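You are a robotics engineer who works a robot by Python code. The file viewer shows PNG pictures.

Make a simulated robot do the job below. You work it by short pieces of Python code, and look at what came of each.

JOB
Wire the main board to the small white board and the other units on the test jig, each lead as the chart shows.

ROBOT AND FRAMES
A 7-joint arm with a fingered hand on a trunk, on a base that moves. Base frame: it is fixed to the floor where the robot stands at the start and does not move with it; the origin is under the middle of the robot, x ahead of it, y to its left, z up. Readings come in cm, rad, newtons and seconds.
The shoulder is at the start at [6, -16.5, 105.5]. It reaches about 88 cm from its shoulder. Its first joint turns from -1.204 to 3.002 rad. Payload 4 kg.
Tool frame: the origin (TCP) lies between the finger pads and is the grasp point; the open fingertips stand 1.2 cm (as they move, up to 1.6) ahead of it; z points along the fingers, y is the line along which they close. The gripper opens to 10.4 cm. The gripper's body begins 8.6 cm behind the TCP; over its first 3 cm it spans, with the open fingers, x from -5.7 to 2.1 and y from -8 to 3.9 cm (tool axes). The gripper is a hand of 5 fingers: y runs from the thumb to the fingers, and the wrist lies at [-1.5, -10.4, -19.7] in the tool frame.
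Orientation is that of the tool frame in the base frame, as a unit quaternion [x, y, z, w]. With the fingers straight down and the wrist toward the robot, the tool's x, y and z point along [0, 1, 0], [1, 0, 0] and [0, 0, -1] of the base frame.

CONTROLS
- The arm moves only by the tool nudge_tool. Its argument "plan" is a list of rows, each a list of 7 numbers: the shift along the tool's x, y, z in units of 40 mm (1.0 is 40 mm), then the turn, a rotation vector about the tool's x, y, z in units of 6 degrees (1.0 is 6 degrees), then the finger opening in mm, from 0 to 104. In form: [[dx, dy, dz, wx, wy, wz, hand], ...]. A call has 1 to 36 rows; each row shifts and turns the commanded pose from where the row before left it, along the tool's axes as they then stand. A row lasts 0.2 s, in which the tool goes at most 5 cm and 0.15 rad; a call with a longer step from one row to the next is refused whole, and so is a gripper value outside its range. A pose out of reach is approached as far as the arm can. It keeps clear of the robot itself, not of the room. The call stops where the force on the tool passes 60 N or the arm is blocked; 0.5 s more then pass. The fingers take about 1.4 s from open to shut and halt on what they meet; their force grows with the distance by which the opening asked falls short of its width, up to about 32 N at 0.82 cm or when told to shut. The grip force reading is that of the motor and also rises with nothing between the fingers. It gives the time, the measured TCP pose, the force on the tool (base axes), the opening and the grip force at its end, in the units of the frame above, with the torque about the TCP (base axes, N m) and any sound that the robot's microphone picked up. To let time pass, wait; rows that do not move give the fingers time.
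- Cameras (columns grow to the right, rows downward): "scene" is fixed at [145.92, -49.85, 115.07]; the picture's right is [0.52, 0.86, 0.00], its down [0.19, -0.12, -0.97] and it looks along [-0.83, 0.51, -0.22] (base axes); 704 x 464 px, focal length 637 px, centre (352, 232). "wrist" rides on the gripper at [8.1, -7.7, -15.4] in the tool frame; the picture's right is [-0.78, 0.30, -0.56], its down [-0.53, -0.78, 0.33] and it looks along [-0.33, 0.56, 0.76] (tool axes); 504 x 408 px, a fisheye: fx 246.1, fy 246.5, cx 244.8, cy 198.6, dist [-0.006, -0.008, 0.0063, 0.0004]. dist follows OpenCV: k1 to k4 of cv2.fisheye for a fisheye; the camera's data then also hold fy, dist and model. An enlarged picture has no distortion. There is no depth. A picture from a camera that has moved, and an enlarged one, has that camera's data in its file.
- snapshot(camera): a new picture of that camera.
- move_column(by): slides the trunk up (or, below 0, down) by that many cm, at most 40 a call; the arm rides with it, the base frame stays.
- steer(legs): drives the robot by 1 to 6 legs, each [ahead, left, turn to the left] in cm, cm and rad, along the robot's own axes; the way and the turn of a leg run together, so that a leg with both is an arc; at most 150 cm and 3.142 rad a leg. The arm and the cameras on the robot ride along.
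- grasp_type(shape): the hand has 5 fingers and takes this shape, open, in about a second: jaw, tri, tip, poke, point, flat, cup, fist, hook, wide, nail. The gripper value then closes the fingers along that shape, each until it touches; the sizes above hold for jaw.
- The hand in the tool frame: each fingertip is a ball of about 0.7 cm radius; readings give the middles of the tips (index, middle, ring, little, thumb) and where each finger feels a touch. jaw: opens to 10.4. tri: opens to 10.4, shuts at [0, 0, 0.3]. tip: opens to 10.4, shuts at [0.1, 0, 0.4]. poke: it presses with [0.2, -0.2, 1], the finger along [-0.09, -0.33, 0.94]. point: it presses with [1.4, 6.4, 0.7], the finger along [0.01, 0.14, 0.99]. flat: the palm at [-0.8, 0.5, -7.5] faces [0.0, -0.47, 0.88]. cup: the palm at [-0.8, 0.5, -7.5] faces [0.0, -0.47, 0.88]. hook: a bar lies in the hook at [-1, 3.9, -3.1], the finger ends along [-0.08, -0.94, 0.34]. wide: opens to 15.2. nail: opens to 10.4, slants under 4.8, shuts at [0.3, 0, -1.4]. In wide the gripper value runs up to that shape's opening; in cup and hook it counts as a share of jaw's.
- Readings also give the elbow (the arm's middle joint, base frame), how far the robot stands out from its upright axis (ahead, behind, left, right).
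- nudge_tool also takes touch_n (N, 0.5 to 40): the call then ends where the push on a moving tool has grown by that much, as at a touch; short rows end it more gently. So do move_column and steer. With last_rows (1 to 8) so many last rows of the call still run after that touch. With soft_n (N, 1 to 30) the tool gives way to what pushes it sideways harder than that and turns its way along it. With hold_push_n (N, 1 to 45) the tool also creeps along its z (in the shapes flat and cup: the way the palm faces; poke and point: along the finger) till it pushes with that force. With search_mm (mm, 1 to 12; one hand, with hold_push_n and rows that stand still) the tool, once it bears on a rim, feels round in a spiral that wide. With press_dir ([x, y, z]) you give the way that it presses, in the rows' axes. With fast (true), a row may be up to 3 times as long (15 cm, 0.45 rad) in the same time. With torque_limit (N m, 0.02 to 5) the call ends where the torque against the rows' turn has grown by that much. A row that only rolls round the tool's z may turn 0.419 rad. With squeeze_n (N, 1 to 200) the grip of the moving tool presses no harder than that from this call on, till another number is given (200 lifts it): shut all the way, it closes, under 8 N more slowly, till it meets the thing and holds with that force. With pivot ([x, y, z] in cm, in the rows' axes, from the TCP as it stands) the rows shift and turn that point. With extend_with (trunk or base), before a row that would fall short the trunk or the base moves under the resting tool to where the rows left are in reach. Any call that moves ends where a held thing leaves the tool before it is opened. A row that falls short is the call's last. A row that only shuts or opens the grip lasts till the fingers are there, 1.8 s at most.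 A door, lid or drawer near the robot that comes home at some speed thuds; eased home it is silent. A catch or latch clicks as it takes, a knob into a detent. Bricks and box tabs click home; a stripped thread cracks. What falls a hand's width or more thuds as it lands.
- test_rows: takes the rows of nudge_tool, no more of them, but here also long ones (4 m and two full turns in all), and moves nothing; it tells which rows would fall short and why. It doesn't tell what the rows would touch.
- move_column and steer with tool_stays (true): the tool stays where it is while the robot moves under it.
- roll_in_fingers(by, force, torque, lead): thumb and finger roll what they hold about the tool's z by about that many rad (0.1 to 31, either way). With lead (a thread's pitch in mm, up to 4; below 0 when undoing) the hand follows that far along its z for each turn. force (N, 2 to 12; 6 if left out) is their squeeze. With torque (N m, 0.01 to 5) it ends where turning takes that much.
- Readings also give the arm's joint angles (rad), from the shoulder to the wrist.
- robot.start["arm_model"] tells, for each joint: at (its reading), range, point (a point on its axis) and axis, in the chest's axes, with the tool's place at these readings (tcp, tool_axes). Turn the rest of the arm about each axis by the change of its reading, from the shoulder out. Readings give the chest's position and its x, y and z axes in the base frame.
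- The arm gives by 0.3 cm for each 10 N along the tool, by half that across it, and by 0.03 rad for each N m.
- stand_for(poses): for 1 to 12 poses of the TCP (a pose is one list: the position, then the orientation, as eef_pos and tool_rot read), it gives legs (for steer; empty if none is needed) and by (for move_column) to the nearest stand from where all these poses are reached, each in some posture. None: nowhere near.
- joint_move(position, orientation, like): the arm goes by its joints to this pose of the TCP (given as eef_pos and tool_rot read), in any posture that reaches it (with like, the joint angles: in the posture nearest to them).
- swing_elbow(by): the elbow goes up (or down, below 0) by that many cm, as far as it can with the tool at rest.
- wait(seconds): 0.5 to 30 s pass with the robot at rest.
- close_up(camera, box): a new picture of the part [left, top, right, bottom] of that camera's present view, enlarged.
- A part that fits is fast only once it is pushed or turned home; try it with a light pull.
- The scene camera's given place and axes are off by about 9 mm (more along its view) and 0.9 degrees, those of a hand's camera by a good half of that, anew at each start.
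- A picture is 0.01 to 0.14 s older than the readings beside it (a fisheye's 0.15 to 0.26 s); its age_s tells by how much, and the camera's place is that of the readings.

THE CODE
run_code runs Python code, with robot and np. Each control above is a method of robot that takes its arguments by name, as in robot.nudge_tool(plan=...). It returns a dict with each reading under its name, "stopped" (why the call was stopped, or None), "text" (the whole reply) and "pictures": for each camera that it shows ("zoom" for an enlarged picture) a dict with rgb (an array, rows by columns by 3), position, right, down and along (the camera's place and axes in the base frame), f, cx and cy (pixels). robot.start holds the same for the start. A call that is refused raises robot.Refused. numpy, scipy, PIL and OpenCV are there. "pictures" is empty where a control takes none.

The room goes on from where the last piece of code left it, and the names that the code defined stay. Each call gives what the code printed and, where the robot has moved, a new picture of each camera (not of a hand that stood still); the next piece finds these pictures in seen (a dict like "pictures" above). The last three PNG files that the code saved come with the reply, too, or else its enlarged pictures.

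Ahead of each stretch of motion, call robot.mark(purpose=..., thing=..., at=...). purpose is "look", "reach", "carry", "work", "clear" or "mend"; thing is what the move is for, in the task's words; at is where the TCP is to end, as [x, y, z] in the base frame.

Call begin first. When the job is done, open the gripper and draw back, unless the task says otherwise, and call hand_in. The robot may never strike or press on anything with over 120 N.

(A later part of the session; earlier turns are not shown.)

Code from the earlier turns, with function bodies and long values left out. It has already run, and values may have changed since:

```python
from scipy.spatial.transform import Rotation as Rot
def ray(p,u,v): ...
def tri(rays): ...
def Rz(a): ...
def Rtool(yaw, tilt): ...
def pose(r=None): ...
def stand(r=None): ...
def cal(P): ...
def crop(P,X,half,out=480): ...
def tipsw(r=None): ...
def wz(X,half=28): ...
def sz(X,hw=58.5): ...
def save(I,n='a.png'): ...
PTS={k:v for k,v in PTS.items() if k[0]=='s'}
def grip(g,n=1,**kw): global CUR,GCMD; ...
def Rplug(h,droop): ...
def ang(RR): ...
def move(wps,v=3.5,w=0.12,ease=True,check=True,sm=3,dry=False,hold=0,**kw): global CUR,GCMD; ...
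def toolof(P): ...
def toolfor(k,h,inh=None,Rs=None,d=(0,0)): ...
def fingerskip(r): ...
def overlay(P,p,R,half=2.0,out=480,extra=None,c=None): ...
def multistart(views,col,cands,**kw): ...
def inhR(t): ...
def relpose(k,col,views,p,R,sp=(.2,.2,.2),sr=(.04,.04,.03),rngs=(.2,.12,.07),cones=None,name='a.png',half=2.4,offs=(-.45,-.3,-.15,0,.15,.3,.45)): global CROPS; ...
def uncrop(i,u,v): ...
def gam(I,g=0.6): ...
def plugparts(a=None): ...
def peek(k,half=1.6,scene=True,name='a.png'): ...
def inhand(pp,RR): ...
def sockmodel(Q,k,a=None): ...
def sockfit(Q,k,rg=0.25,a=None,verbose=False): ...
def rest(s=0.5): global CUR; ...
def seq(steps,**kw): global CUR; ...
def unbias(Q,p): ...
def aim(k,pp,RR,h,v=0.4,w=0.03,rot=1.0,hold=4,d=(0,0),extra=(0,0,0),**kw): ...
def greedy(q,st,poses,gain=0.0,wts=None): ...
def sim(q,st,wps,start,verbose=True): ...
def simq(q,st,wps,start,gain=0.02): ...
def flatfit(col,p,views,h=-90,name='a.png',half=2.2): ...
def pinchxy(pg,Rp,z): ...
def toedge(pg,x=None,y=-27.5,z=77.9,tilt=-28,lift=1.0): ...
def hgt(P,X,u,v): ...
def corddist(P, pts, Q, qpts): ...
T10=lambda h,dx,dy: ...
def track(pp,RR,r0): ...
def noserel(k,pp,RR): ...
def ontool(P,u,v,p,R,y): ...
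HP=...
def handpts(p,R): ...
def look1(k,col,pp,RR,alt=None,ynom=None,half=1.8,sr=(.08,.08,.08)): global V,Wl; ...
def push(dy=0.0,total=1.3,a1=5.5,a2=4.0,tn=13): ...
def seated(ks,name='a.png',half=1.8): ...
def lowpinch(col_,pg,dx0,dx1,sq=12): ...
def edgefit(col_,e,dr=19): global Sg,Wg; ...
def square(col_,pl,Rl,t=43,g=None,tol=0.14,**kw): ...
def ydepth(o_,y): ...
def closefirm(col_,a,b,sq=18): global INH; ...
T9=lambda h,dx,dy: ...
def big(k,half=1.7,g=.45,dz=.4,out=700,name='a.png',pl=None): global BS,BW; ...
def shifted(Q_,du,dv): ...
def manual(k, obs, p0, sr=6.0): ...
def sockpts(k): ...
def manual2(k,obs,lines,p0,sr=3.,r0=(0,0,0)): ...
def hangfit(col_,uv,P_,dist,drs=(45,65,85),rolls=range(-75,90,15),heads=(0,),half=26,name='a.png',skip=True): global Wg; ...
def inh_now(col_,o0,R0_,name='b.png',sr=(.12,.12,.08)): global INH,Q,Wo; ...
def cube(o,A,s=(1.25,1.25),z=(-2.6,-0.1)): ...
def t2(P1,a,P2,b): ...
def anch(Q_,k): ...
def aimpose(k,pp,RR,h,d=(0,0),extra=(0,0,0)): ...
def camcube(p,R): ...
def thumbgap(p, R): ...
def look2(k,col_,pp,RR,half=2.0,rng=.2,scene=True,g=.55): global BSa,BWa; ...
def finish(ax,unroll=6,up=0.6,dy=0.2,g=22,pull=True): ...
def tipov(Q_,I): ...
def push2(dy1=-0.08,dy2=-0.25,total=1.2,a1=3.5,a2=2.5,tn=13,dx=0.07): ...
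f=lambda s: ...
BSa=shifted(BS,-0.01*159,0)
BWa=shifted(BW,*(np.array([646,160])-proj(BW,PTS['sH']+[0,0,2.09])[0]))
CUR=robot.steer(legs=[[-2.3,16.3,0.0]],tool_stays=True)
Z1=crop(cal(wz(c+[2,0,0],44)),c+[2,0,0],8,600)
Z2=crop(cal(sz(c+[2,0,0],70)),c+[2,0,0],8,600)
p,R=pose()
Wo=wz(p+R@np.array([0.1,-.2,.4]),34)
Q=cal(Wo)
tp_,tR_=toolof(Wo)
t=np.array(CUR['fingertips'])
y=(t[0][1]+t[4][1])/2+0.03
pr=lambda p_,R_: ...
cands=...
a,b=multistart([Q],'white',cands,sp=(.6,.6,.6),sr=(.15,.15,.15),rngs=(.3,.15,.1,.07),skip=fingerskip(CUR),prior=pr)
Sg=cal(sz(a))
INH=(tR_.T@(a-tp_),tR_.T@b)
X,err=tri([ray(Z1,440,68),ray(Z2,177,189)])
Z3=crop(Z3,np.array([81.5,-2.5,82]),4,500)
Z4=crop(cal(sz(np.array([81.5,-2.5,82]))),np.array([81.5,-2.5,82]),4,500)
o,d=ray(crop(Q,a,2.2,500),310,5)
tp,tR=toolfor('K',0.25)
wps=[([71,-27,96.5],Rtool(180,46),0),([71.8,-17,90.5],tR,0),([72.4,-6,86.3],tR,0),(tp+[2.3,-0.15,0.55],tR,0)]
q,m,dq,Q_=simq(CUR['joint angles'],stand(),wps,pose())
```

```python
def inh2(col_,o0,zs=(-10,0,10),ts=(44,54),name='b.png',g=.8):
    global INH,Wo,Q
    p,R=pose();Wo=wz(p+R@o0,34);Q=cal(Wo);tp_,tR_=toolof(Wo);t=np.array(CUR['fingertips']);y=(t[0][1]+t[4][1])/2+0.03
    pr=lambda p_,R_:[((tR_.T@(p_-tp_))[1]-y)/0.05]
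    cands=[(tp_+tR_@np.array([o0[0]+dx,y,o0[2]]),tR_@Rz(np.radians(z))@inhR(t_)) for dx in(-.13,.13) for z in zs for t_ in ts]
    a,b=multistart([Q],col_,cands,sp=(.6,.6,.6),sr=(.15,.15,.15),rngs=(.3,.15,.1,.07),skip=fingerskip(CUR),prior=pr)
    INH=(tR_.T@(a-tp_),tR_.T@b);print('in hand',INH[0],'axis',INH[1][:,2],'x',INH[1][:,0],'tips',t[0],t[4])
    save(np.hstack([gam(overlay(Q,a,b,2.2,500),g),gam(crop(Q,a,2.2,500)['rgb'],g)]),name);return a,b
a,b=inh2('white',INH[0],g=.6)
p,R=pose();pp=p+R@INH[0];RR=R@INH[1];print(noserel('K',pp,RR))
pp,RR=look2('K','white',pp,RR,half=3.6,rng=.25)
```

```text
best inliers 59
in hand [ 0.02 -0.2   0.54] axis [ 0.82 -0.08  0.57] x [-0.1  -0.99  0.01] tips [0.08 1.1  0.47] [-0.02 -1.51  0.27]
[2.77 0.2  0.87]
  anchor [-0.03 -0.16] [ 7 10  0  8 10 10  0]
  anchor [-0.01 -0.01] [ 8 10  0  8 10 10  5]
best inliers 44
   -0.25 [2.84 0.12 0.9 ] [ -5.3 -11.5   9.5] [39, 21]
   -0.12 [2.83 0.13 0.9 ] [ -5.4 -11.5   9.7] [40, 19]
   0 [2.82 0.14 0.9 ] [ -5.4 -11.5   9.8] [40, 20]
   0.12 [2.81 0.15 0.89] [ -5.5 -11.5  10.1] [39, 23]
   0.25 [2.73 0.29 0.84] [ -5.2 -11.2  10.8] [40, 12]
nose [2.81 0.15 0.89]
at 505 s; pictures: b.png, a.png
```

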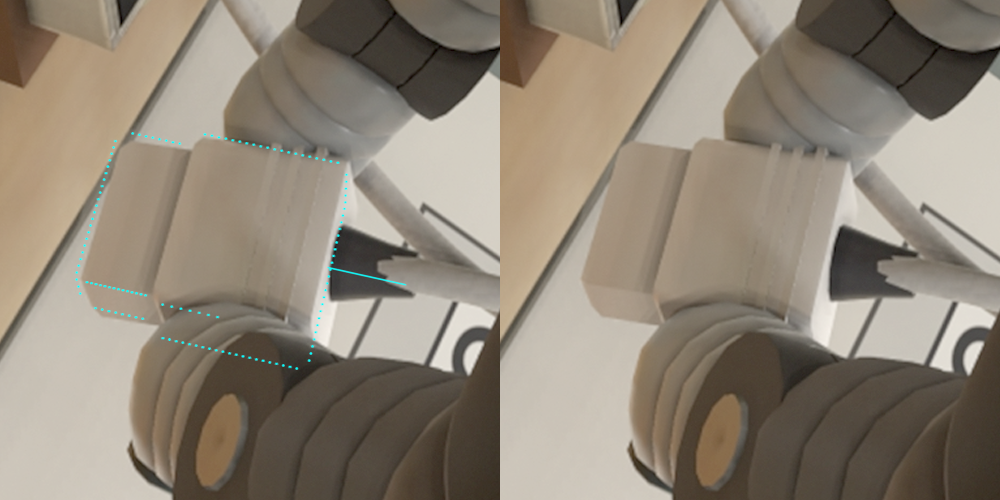

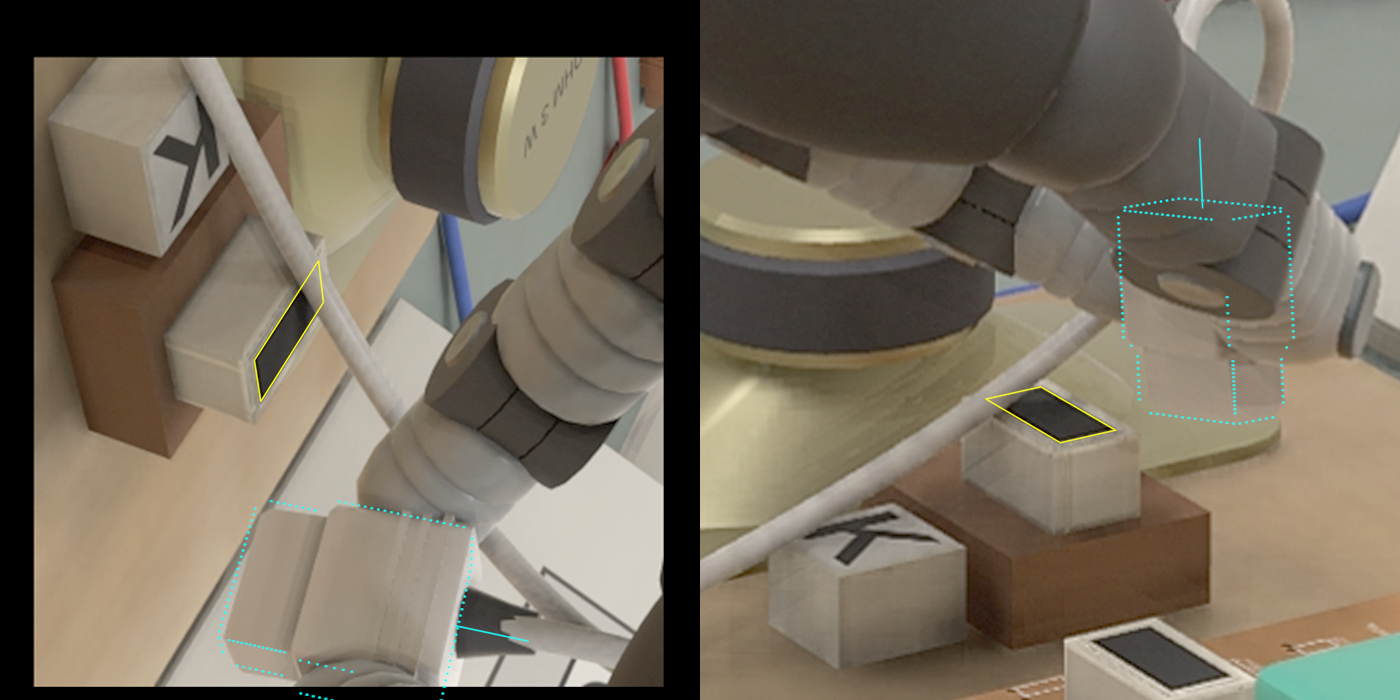

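```python
grip(0,n=2,squeeze_n=9);r0=CUR
e1=aimpose('K',pp,RR,0.6,d=(-0.03,0),extra=(0,0.5,0))
move([(*e1,0)],v=0.5,w=0.05,ease=False,check=False,hold=4,touch_n=3)
a,b=inh2('white',INH[0],g=.6);p,R=pose();pp=p+R@INH[0];RR=R@INH[1];print(noserel('K',pp,RR))
pp,RR=look2('K','white',pp,RR,half=2.2,rng=.25)
```

```text
t 505.5 pos [72.98, -2.16, 83.58] rot [0.699, -0.582, -0.277, -0.309] F [0.9, -0.9, 0.4] T [0.01, -0.03, -0.02] gap 0.94 grip 8.8 stopped None
    ['mean force: [0.05, -0.14, 0.15]', 'touch: [[0.13, 0.63, 0.33], -, -, -, [0.03, -1.01, 0.29]]', "joints allow a turn about the tool's z of: [3.142, -2.793]"]
t 507.7 pos [70.38, -2.47, 83.47] rot [-0.598, 0.656, 0.347, 0.303] F [0.2, 0.0, -0.2] T [0.03, 0.01, -0.01] gap 0.93 grip 8.7 stopped None
    ['mean force: [0.06, 0.03, 0.31]', 'touch: [[0.07, 0.53, 0.42], -, -, -, [0.03, -0.99, 0.32]]', "joints allow a turn about the tool's z of: [6.283, -1.222]"]
best inliers 38
in hand [-0.03 -0.16  0.62] axis [ 0.8  -0.08  0.59] x [-0.07 -1.   -0.04] tips [0.1  1.11 0.39] [-0.02 -1.51  0.27]
[-0.15  0.04  0.68]
  anchor [ 0.01 -0.09] [10 10  0 10 10 10 10]
  anchor [-0.02 -0.01] [10  9  0 10 10 10 10]
best inliers 34
   -0.25 [-0.1  -0.11  0.72] [-1.  -0.7 -2.7] [23, 16]
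   -0.12 [-0.15  0.    0.68] [ 0.3  0.1 -2.7] [23, 19]
   0 [-0.15  0.02  0.67] [ 0.2  0.1 -2.5] [27, 18]
   0.12 [-0.16  0.03  0.66] [ 0.2  0.1 -2.7] [27, 15]
   0.25 [-0.17  0.04  0.67] [-1.5 -0.4 -2.2] [30, 11]
nose [-0.15  0.02  0.67]
at 508 s; pictures: scene, wrist, b.png, a.png
```

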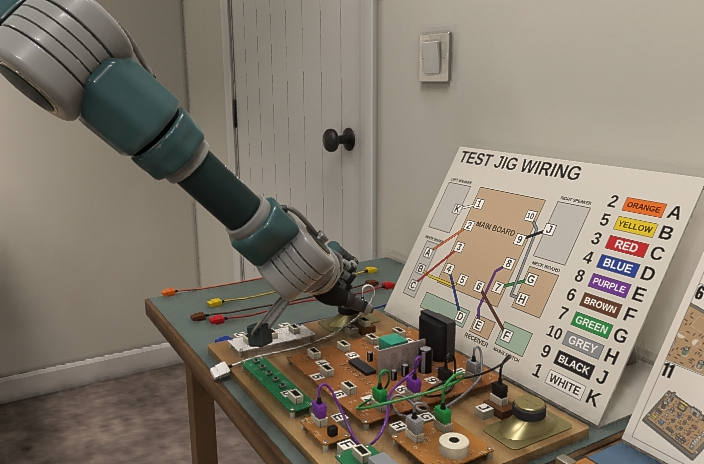

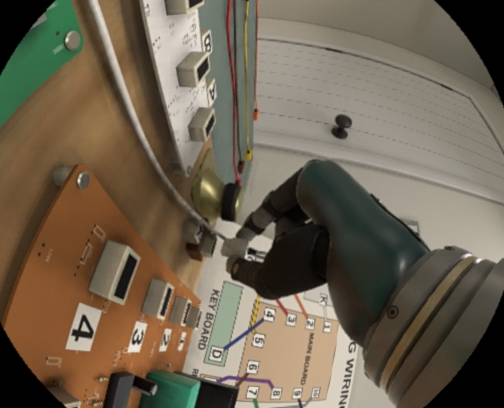

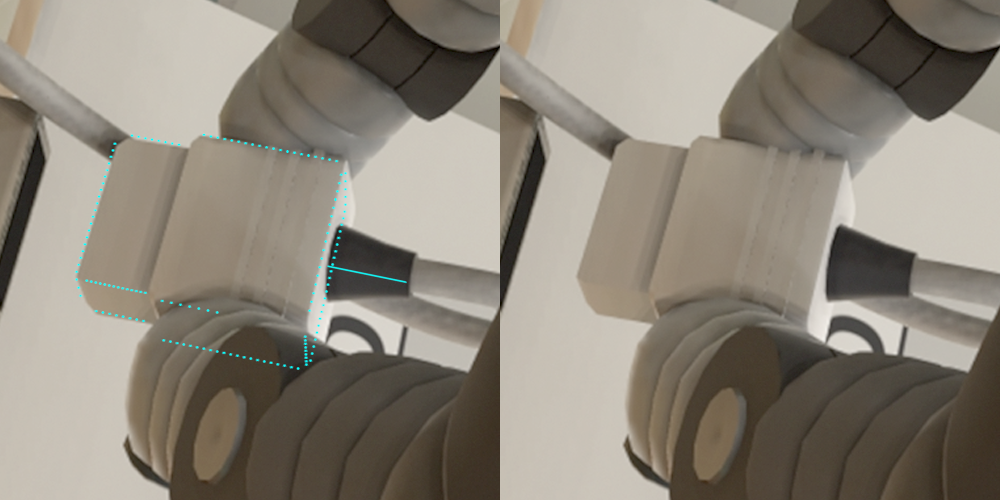

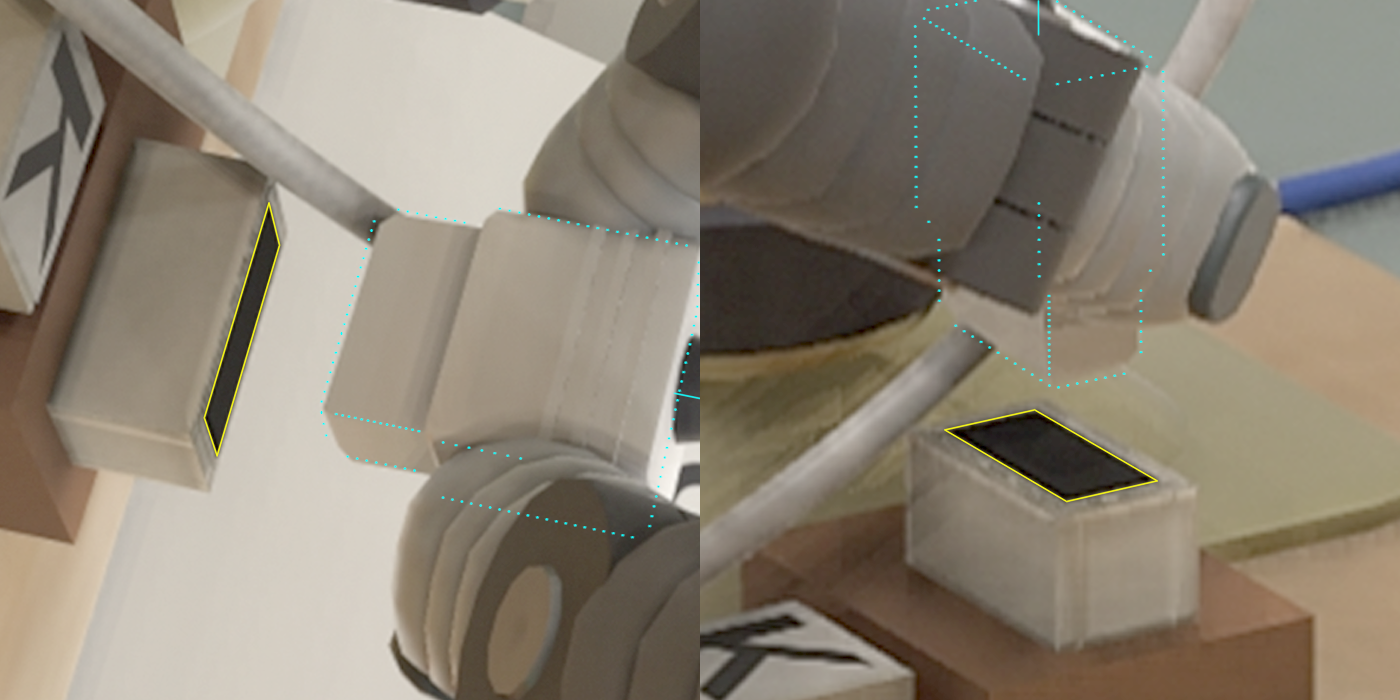

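```python
c=PTS['sK']+[0,0,.7];A_=crop(BWa,c,2.2,700);B_=crop(BSa,c,2.2,700)
r=corddist(A_,[(130,55),(200,108),(270,153),(330,192),(372,220)],B_,[(0,572),(100,495),(200,418),(280,345),(400,220),(500,40)]);r[:,:3]-=PTS['sK'];print(r.round(2))
```

```text
[[-0.73 -2.11 -0.66 10.49]
 [-0.73 -1.56 -0.3   0.77]
 [-0.91 -0.68 -0.01  0.64]
 [-1.   -0.04  0.3   0.58]
 [-1.02  0.33  0.55  1.29]]
at 508 s; pictures: none, as the robot has not moved
```

```python
r0=CUR
aim('K',pp,RR,0.2,d=(-0.02,0),extra=(0,1.0,-0.5),touch_n=3)
pp,RR=track(pp,RR,r0);print(noserel('K',pp,RR),CUR['fingertips'][0],CUR['fingertips'][4])
pp,RR=look2('K','white',pp,RR,half=1.8,rng=.2)
```

```text
t 509.1 pos [70.53, -2.53, 83.12] rot [-0.606, 0.65, 0.355, 0.291] F [0.6, 0.2, -0.2] T [-0.01, 0.0, 0.0] gap 0.94 grip 9.2 stopped None
    ['mean force: [-0.02, 0.21, -0.16]', 'touch: [[0.11, 0.61, 0.42], -, -, -, [0.1, -0.99, 0.42]]', "joints allow a turn about the tool's z of: [3.142, -1.396]"]
[-0.05 -0.05  0.31] [0.1, 1.11, 0.39] [0.16, -1.4, 0.31]
  anchor [-0.03 -0.16] [10 10  0 10 10 10 10]
  anchor [-0.02 -0.01] [10 10  0 10 10  5  6]
best inliers 51
   -0.25 [-0.01 -0.25  0.18] [-0.2  2.9 -4.4] [46, 6]
   -0.12 [-0.11 -0.    0.15] [ 0.9  3.3 -3.8] [45, 16]
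   0 [-0.1  -0.04  0.16] [-0.2  3.3 -3.7] [48, 16]
   0.12 [-0.1  -0.05  0.16] [-0.5  3.3 -3.6] [49, 18]
   0.25 [-0.11 -0.03  0.16] [-0.3  3.3 -3.6] [49, 17]
nose [-0.1  -0.05  0.16]
at 509 s; pictures: scene, wrist, a.png
```

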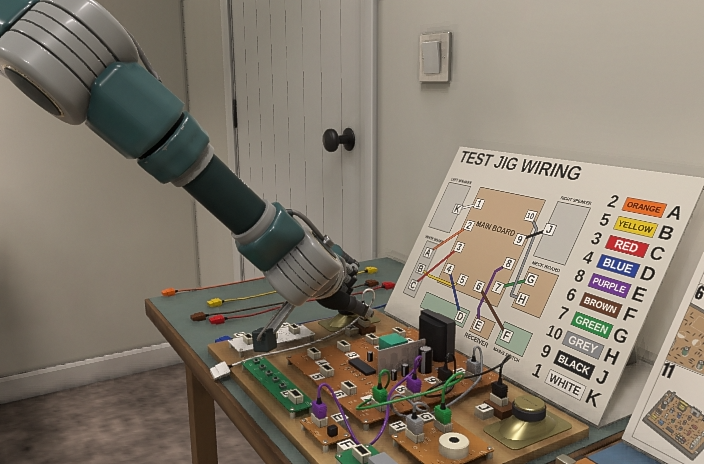

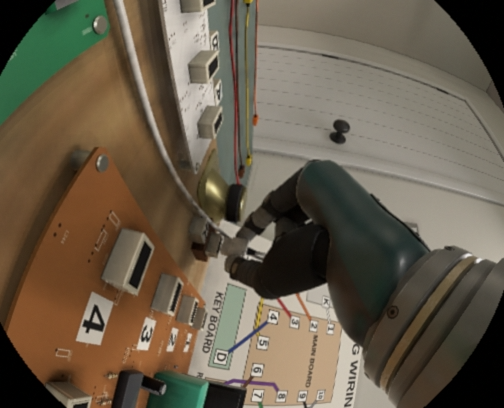

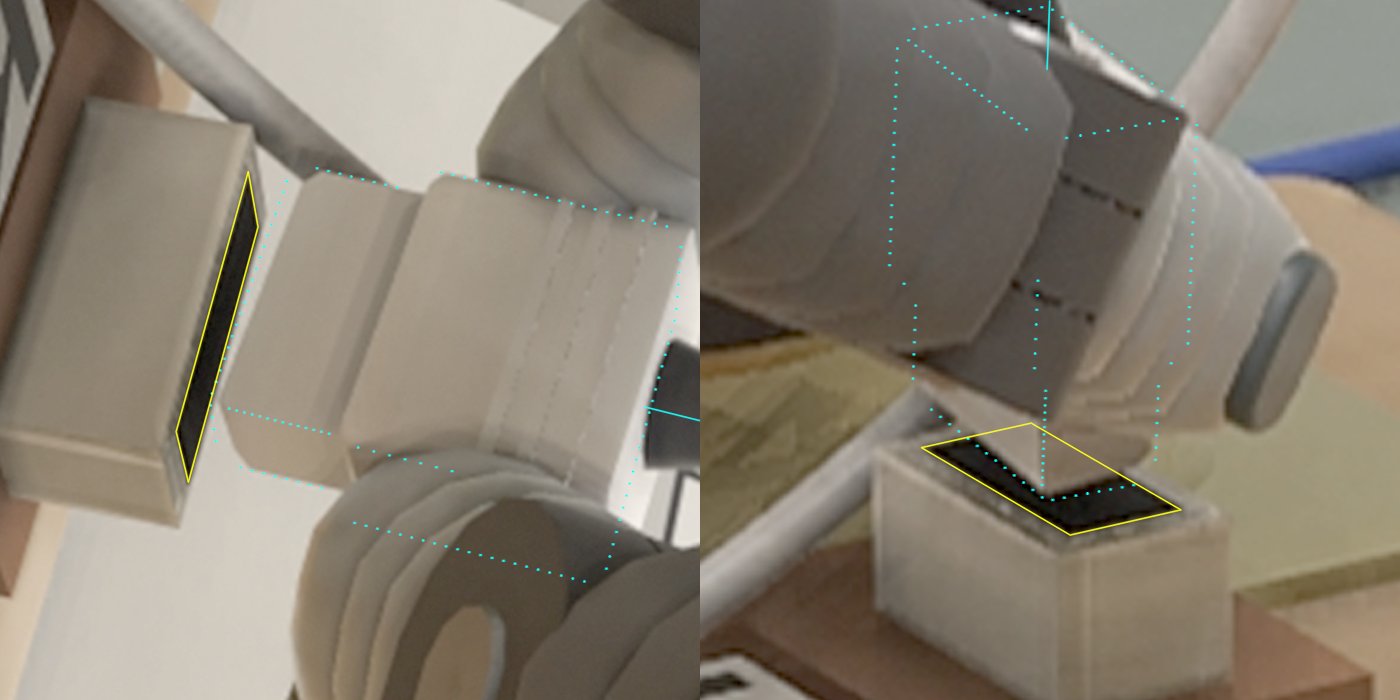

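```python
robot.mark(purpose='work',thing='white lead, first plug into socket K',at=[70.6,-2.5,82.0])
r0=CUR
seq([([0.08,0.04,-0.04],np.array([0,-1.3,2.5]),2),([0,0,-0.65],None,5),([0,0,0],None,2)],touch_n=3.5,piv=np.array([0.05,0.45,-1.7]))
if CUR['stopped']:rest()
p1,R1=track(pp,RR,r0);print(noserel('K',p1,R1),CUR['fingertips'][0],CUR['fingertips'][4]);big('K',g=.6)
```

```text
t 511.3 pos [70.47, -2.43, 82.67] rot [-0.622, 0.634, 0.357, 0.291] F [-0.9, 0.3, 1.9] T [0.04, 0.02, 0.01] gap 0.89 grip 9.1 stopped stopped in row 8: the force on the tool changed by as much as was asked; the commanded pose now lies on the row's line, as far along as the tool got
    ['touch: [[0.04, 0.58, 0.33], -, -, -, [0.01, -0.92, 0.28]]', "joints allow a turn about the tool's z of: [3.142, -1.396]", "stopped in row 8: the force on the tool changed by as much as was asked; the commanded pose now lies on the row's line, as far along as the tool got"]
t 511.8 pos [70.48, -2.44, 82.67] rot [-0.622, 0.634, 0.357, 0.291] F [-0.6, -0.2, 1.2] T [0.0, -0.02, -0.01] gap 0.89 grip 9.4 stopped None
    ['mean force: [-0.37, -0.08, 2.28]', 'touch: [[0.12, 0.65, 0.33], -, -, -, [0.04, -0.89, 0.27]]']
[-0.14  0.05 -0.29] [0.1, 1.11, 0.39] [-0.06, -1.53, 0.29]
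at 512 s; pictures: scene, wrist, a.png
```

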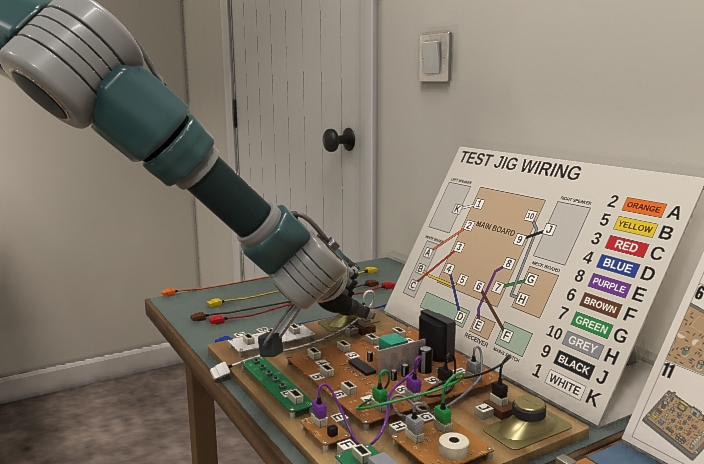

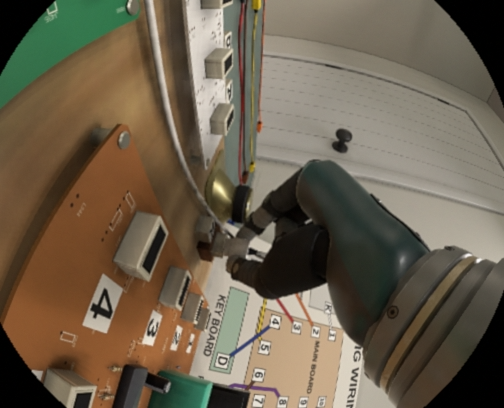

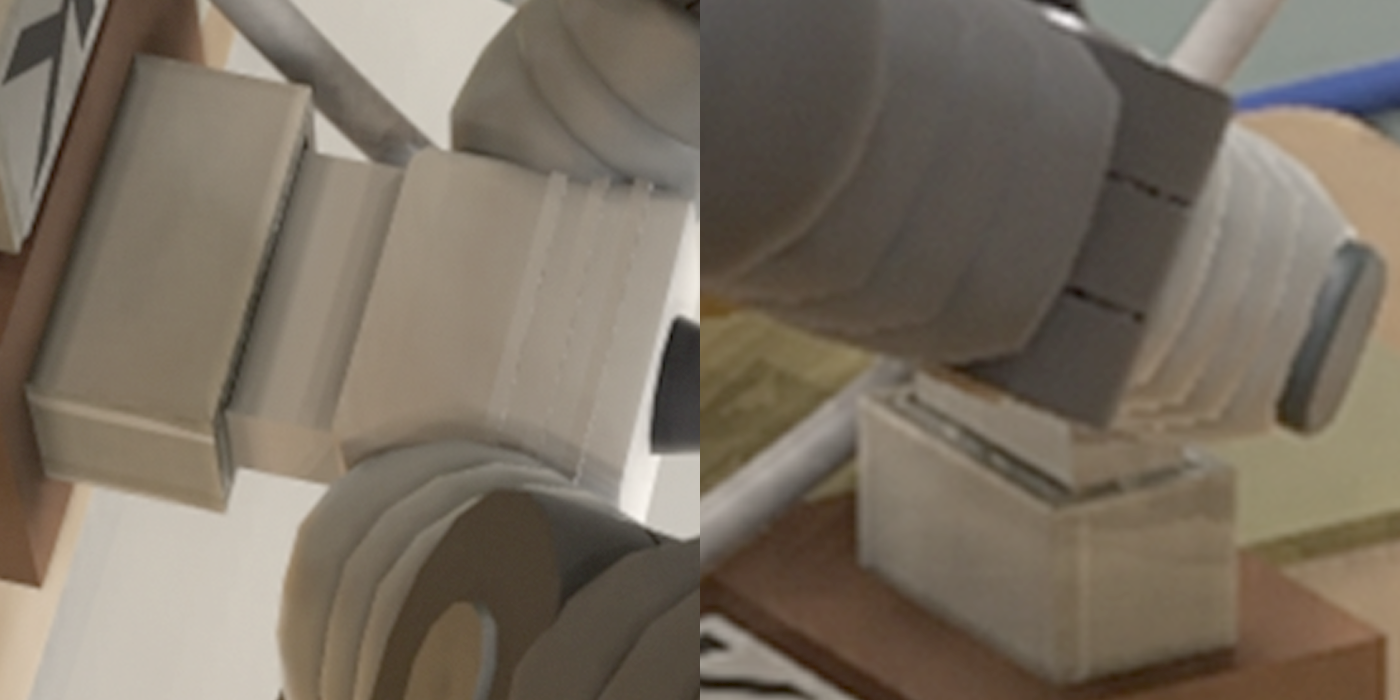

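```python
p,R=pose();print(BW['position']);C=camcube(p,R);print(np.array(C).round(1))
ax=R[:,2]*0.9+R[:,0]*(-0.25);ax/=np.linalg.norm(ax);print(ax)
for a_ in (0,4,8):
    dR=Rot.from_rotvec(ax*np.radians(a_)).as_matrix();C=np.array(camcube(p+[0,-.3,-0.9],dR@R));print(a_,C[C[:,2].argmin()].round(2))
X=np.array([78,-20.5,81.5]);save(crop(cal(sz(X)),X,6,700)['rgb'])
```

```text
[ 79.01 -20.15  84.34]
[[ 79.5 -21.9  83.2]
 [ 78.2 -20.1  83. ]
 [ 81.3 -20.6  83.6]
 [ 80.  -18.7  83.4]
 [ 79.1 -22.   85.5]
 [ 77.7 -20.1  85.2]
 [ 80.8 -20.6  85.9]
 [ 79.5 -18.7  85.6]]
[-0.06  0.94 -0.34]
0 [ 78.17 -20.4   82.06]
4 [ 77.75 -20.58  81.63]
8 [ 77.31 -20.75  81.24]
at 512 s; pictures: a.png
```

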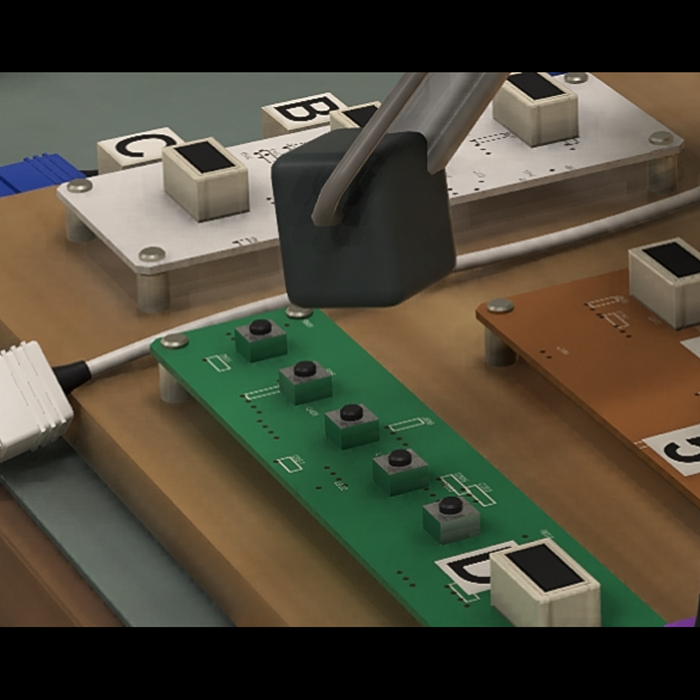

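```python
grip(0,n=1,squeeze_n=12)
ax=push2(dy1=-0.06,dy2=-0.2,total=1.15,a1=4.2,a2=1.8,dx=0.08);big('K',g=.7,half=2.0,dz=.6)
```

```text
t 512.3 pos [70.5, -2.46, 82.66] rot [-0.622, 0.634, 0.357, 0.291] F [-1.3, 0.4, 2.7] T [-0.04, 0.02, -0.01] gap 0.89 grip 12.1 stopped None
    ['mean force: [-0.4, 0.4, 2.47]', 'touch: [[0.07, 0.71, 0.3], -, -, -, [-0.04, -0.9, 0.25]]', "joints allow a turn about the tool's z of: [3.142, -1.396]"]
t 515.0 pos [70.62, -2.55, 81.84] rot [-0.591, 0.658, 0.383, 0.266] F [-1.1, 2.3, 10.1] T [0.02, 0.0, -0.02] gap 0.84 grip 12.2 stopped None
    ['mean force: [-0.87, 1.53, 10.24]', 'touch: [[0.04, 0.76, 0.37], -, -, -, [-0.08, -0.81, 0.31]]', "joints allow a turn about the tool's z of: [2.967, -1.571]", 'heard: snap']
tips [0.06 1.18 0.5 ] [-0.22 -1.4   0.27]
at 515 s; pictures: scene, wrist, a.png
```

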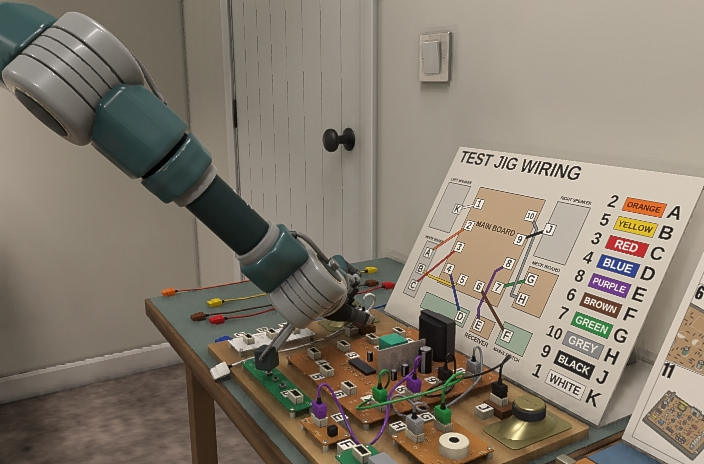

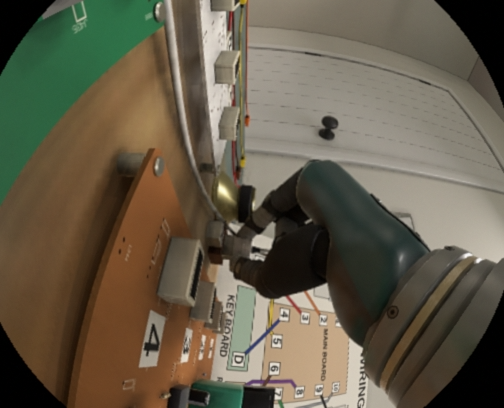

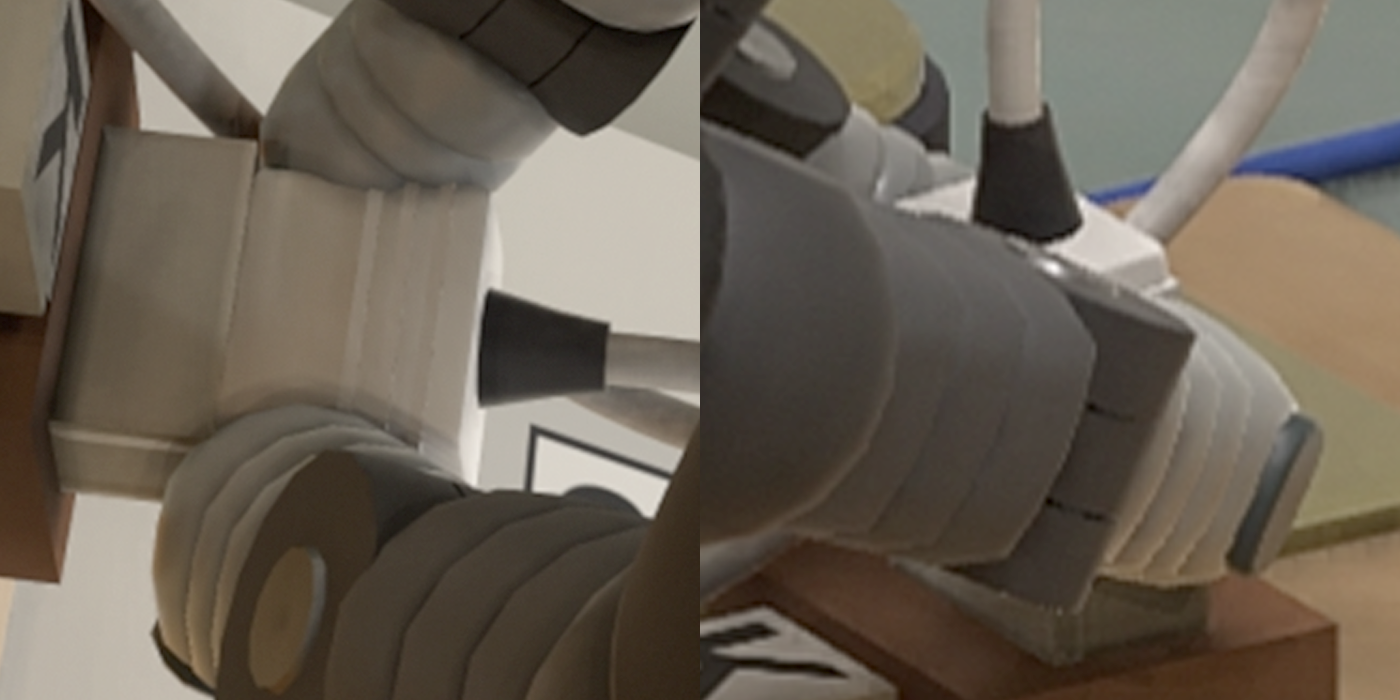

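```python
finish(ax,unroll=5,up=0.55,dy=0.2,g=20)
X=np.array([71.3,-24.3,78.9]);Sg=cal(sz(X))
cands=[(X+[dx,dy,0],Rplug(-90+h,dr)@Rz(np.radians(ro))) for dx in(0,) for dy in(-.2,.2) for dr in (20,35) for ro in(-15,0,15) for h in (-10,10)]
a,b=multistart([Sg],'white',cands,sp=(.8,.8,.8),sr=(.2,.2,.2));print(a,ang(b));save(np.hstack([overlay(Sg,a,b,3,600),crop(Sg,a,3,600)['rgb']]))
```

```text
t 516.7 pos [70.67, -2.42, 82.1] rot [-0.616, 0.639, 0.363, 0.285] F [-1.7, 1.7, 2.8] T [0.01, -0.02, 0.05] gap 0.83 grip 12.1 stopped None
    ['mean force: [-0.81, 2.2, 2.94]', 'touch: [[0.13, 0.76, 0.44], -, -, -, [0.21, -0.87, 0.31]]', "joints allow a turn about the tool's z of: [3.142, -1.396]"]
t 517.6 pos [70.71, -2.56, 82.27] rot [-0.616, 0.64, 0.36, 0.286] F [-0.4, 2.3, -1.0] T [0.02, -0.03, 0.02] gap 0.83 grip 11.9 stopped None
    ['mean force: [-0.48, 2.87, -0.63]', 'touch: [[0.01, 0.72, 0.41], -, -, -, [0.21, -0.89, 0.25]]', "joints allow a turn about the tool's z of: [3.142, -1.396]"]
pull [-0.48, 2.87, -0.63]
t 519.1 pos [70.66, -2.41, 82.21] rot [-0.615, 0.64, 0.362, 0.285] F [0.9, 0.9, 0.6] T [0.02, 0.02, 0.01] gap 2.05 grip 0.0 stopped None
    ['mean force: [-0.21, 0.82, -0.17]', "joints allow a turn about the tool's z of: [3.142, -1.396]"]
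best inliers 86
[ 71.98 -24.38  79.1 ] droop 16.7 head 15.4 roll -42.9
at 519 s; pictures: scene, wrist, a.png
```

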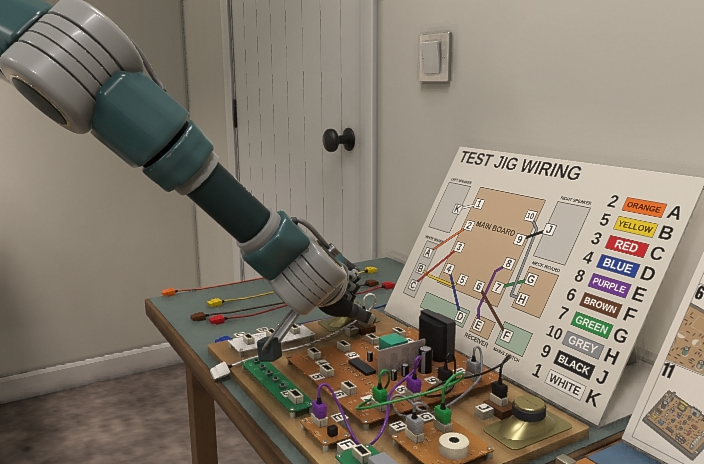

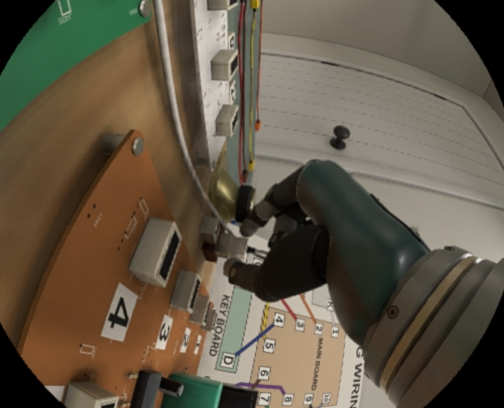

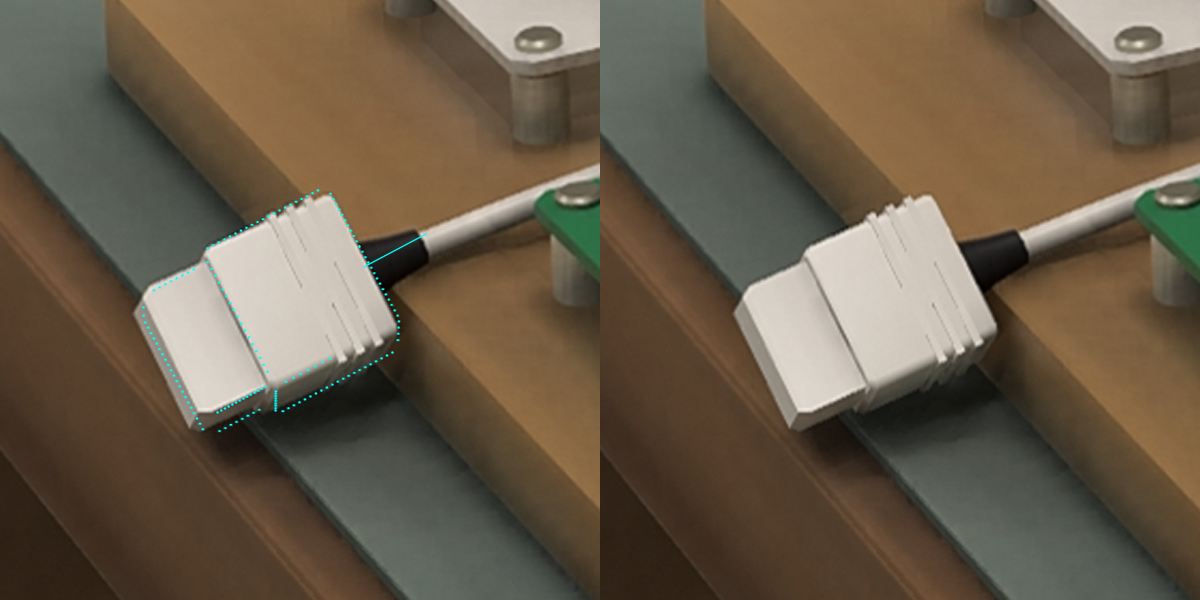

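```python
pl,Rl=np.array([71.9,-24.35,79.03]),b
p,R=pose();Rp=Rtool(185,-10);mid=np.array([0.05,-0.03,0.38]);hv=pl+[0,0,2.3]-Rp@mid
robot.mark(purpose='clear',thing='white plug in socket K',at=[71,-12,87])
wps=[(p-R[:,2]*1.8+[0,0,1.2],R,22),([71,-8,87],Rtool(180,42),24),([71.5,-19,86.5],Rtool(183,10),26),(hv+[0,0,1.5],Rp,27),(hv,Rp,27)]
q,m,dq,Q_=simq(CUR['joint angles'],stand(),wps,pose());print(q.round(2),m,dq)
if m>0.1:
    move(wps[:2],v=2.2,sm=2,ease=False)
    robot.mark(purpose='reach',thing='white lead, second plug',at=[float(x) for x in pl-Rp@mid])
    move(wps[2:],v=2.2,sm=3,hold=1);print(CUR['joint angles'],tipsw());handpts(*pose())
    seated(['K'],name='b.png');Wg=cal(wz(pl,34));Sg=cal(sz(pl))
    a,b=multistart([Wg,Sg],'white',[(pl+[dx,dy,0],Rl) for dx in(-.3,0,.3) for dy in(-.2,.2)],sp=(.8,.8,.8),sr=(.15,.15,.15),skip=fingerskip(CUR));print(a,ang(b));save(np.hstack([overlay(V_,a,b,3,500) for V_ in(Wg,Sg)]))
```

```text
[ 1.4   1.16 -2.26  1.28 -0.61  1.08  1.13] 0.25358819279196254 0.23488871899887276
t 520.4 pos [70.87, -8.2, 87.18] rot [0.661, -0.659, -0.252, -0.256] F [0.0, 0.3, 0.1] T [-0.01, -0.02, 0.02] gap 2.37 grip 0.1 stopped None
    ["joints allow a turn about the tool's z of: [2.618, -3.142]"]
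t 523.0 pos [71.96, -24.27, 81.72] rot [0.736, -0.672, 0.064, 0.059] F [-0.1, 0.2, -0.1] T [-0.01, 0.03, 0.01] gap 2.56 grip 0.1 stopped None
    ["joints allow a turn about the tool's z of: [1.047, -4.712]"]
[1.36, 1.18, -2.185, 1.29, -0.66, 1.096, 1.147] (array([ 69.99, -24.57,  81.35]), array([ 74.08, -24.17,  81.35]))
  ringlow   [ 70.6 -20.7  83.8]
  ringlow2  [ 68.8 -20.5  84. ]
  litlow    [ 70.5 -19.   84.2]
  litlow2   [ 68.7 -18.7  84.4]
  litback   [ 68.9 -18.   85.4]
  litmcp    [ 68.3 -17.6  88.6]
  midlow    [ 69.  -22.5  84.4]
  idxpip    [ 68.1 -24.4  84.7]
  thumbbase [ 77.  -24.8  89. ]
  cam       [ 80.1 -28.8  98.3]
  wrist     [ 81.9 -18.5 100.9]
  thumbip   [ 74.6 -24.6  83.5]
  thumbmcp  [ 76.3 -24.4  86.1]
  idxdip    [ 69.5 -25.1  82.8]
best inliers 141
[ 71.93 -24.46  79.05] droop 10.0 head 16.3 roll -47.9
at 523 s; pictures: scene, wrist, b.png, a.png
```

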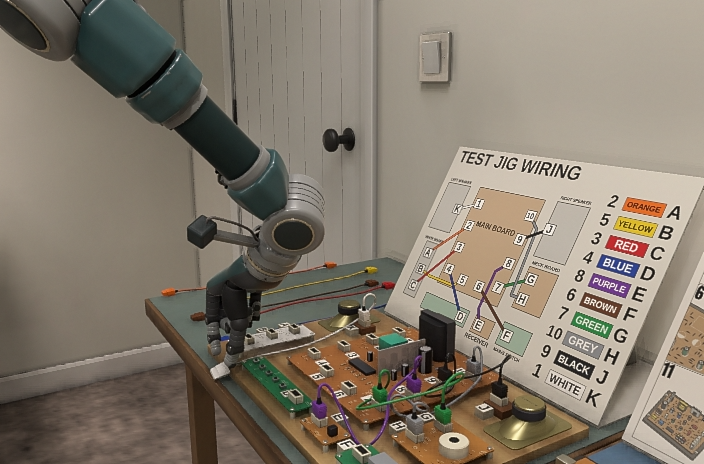

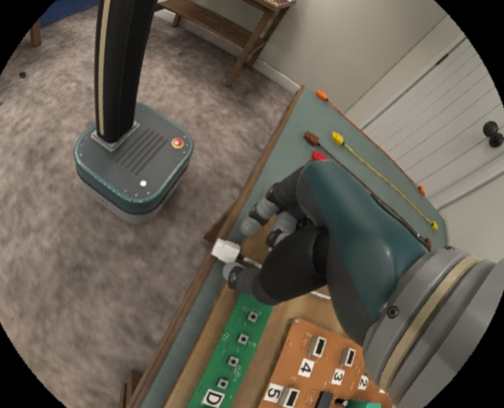

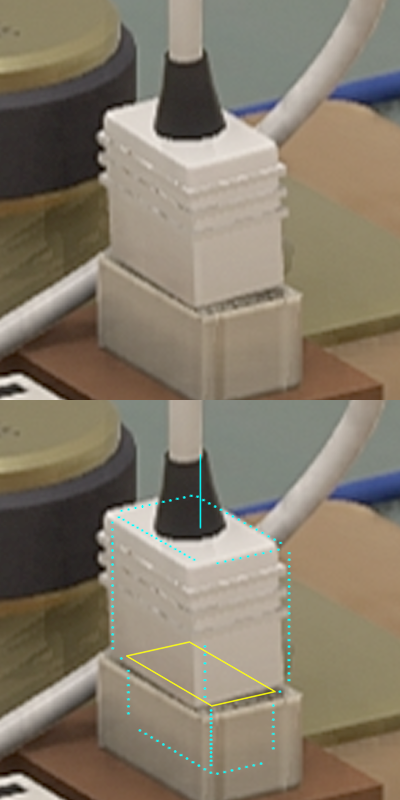

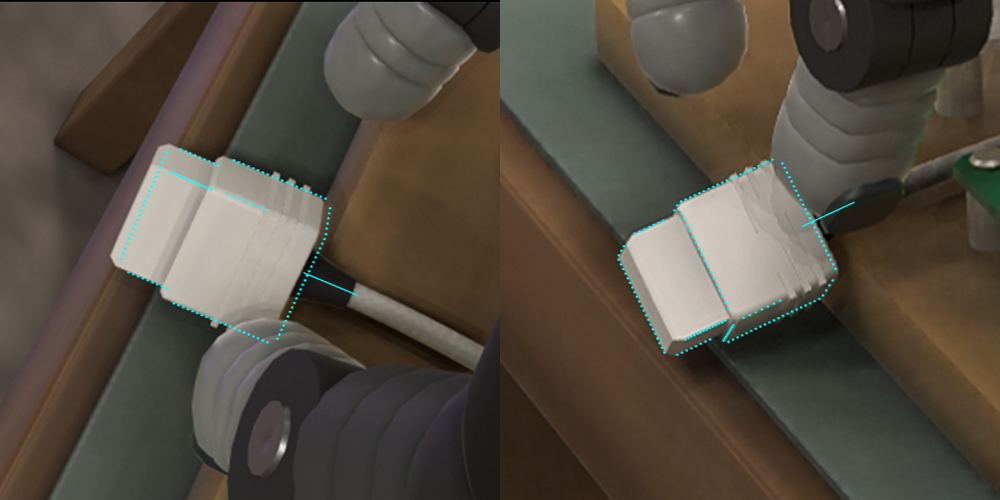

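```python
pl=a.copy();p,R=pose();R2=Rot.from_rotvec(np.radians([0,4,2])).as_matrix()@R
tgt=np.array([pl[0],pl[1]-0.03,79.05])-R2@mid
move([(tgt+[0,0,1],R2,27),(tgt,R2,27)],v=0.5,ease=False,check=False,hold=2,touch_n=2.5);print(tipsw())
grip(0,squeeze_n=5);print(CUR['fingertips'][0],CUR['fingertips'][4])
save(np.hstack([gam(crop(cal(f(pl)),pl,3,500)['rgb'],.9) for f in (wz,sz)]))
```

```text
t 524.8 pos [71.93, -24.34, 79.35] rot [0.748, -0.657, 0.041, 0.082] F [-0.2, -2.9, 0.1] T [0.02, 0.01, -0.06] gap 2.61 grip 0.0 stopped stopped in row 6: the force on the tool changed by as much as was asked; the commanded pose now lies on the row's line, as far along as the tool got
    ['touch: [-, -, -, -, [-0.55, -2.33, -0.01]]', "joints allow a turn about the tool's z of: [1.222, -4.538]", "stopped in row 6: the force on the tool changed by as much as was asked; the commanded pose now lies on the row's line, as far along as the tool got"]
(array([ 69.95, -24.7 ,  79.11]), array([ 74.07, -24.39,  78.93]))
t 525.9 pos [71.91, -24.34, 79.5] rot [0.749, -0.656, 0.04, 0.082] F [0.8, -0.3, 0.3] T [0.0, -0.01, 0.0] gap 0.0 grip 2.7 stopped None
    ['mean force: [0.86, -2.02, 0.17]', 'touch: [[0.18, 0.46, 0.42], -, -, -, [-0.21, -0.78, 0.25]]', "joints allow a turn about the tool's z of: [1.222, -4.538]"]
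[0.07, 0.74, 0.45] [0.2, -1.01, 0.41]
at 526 s; pictures: scene, wrist, a.png
```

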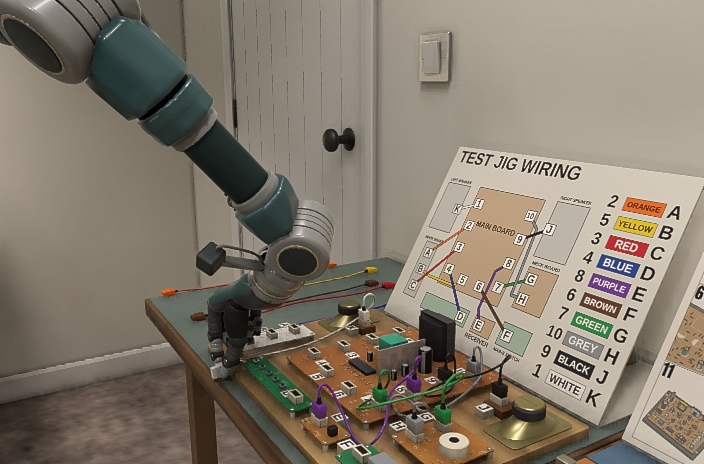

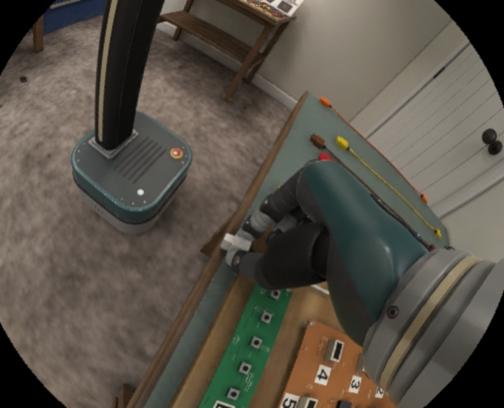

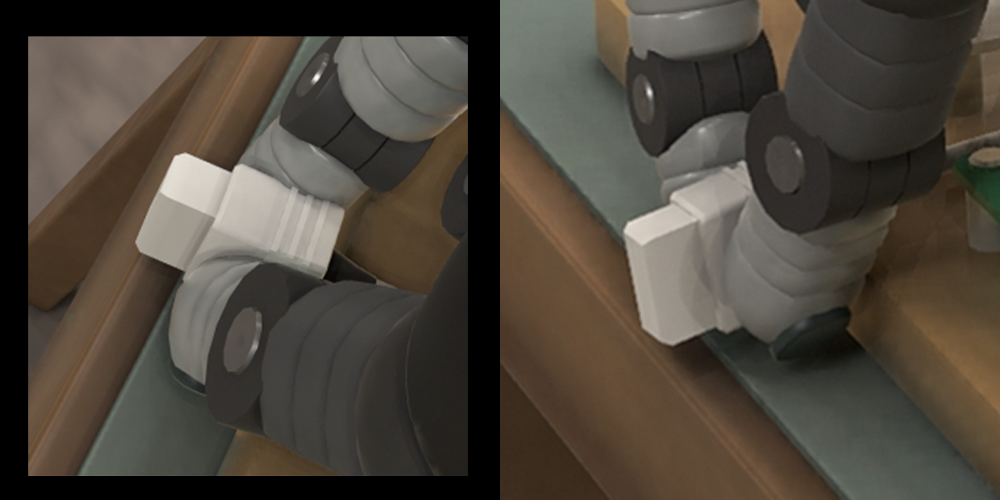

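```python
robot.mark(purpose='carry',thing='white lead, second plug out over the table edge for a square grip',at=[71.5,-28.8,74])
grip(0,n=2,squeeze_n=7);p,R=pose();R2=Rtool(182,0)
move([(p+[-0.1,-0.8,1.0],R,0),([71.5,-28,80.8],R2,0),([71.4,-31.0,80.3],Rtool(182,5),0)],v=0.9,ease=False,hold=2,touch_n=2.5,check=False)
print(CUR['fingertips'][0],CUR['fingertips'][4])
c=PTS['sK']+[0,-2,1.5];save(np.hstack([crop(cal(sz(c)),c,6,600)['rgb'],crop(cal(sz(pose()[0])),pose()[0],4,600)['rgb']]))
```

```text
t 526.6 pos [71.91, -24.36, 79.5] rot [0.749, -0.656, 0.04, 0.082] F [0.1, -1.8, 0.5] T [0.04, 0.0, 0.0] gap 0.22 grip 2.9 stopped None
    ['mean force: [0.4, -0.85, 0.26]', 'touch: [[0.05, 0.36, 0.33], -, -, -, [0.0, -0.5, 0.3]]', "joints allow a turn about the tool's z of: [1.222, -4.538]"]
t 530.1 pos [71.38, -30.89, 80.34] rot [0.718, -0.694, -0.031, -0.029] F [-0.1, 1.5, 0.5] T [0.05, 0.0, 0.02] gap 0.2 grip 2.9 stopped None
    ['mean force: [-0.48, 0.5, 0.08]', 'touch: [[0.16, 0.53, 0.38], -, -, -, [0.16, -0.5, 0.35]]', "joints allow a turn about the tool's z of: [0.873, -3.316]"]
[0.01, 0.67, 0.41] [0.08, -0.83, 0.3]
at 530 s; pictures: scene, wrist, a.png
```

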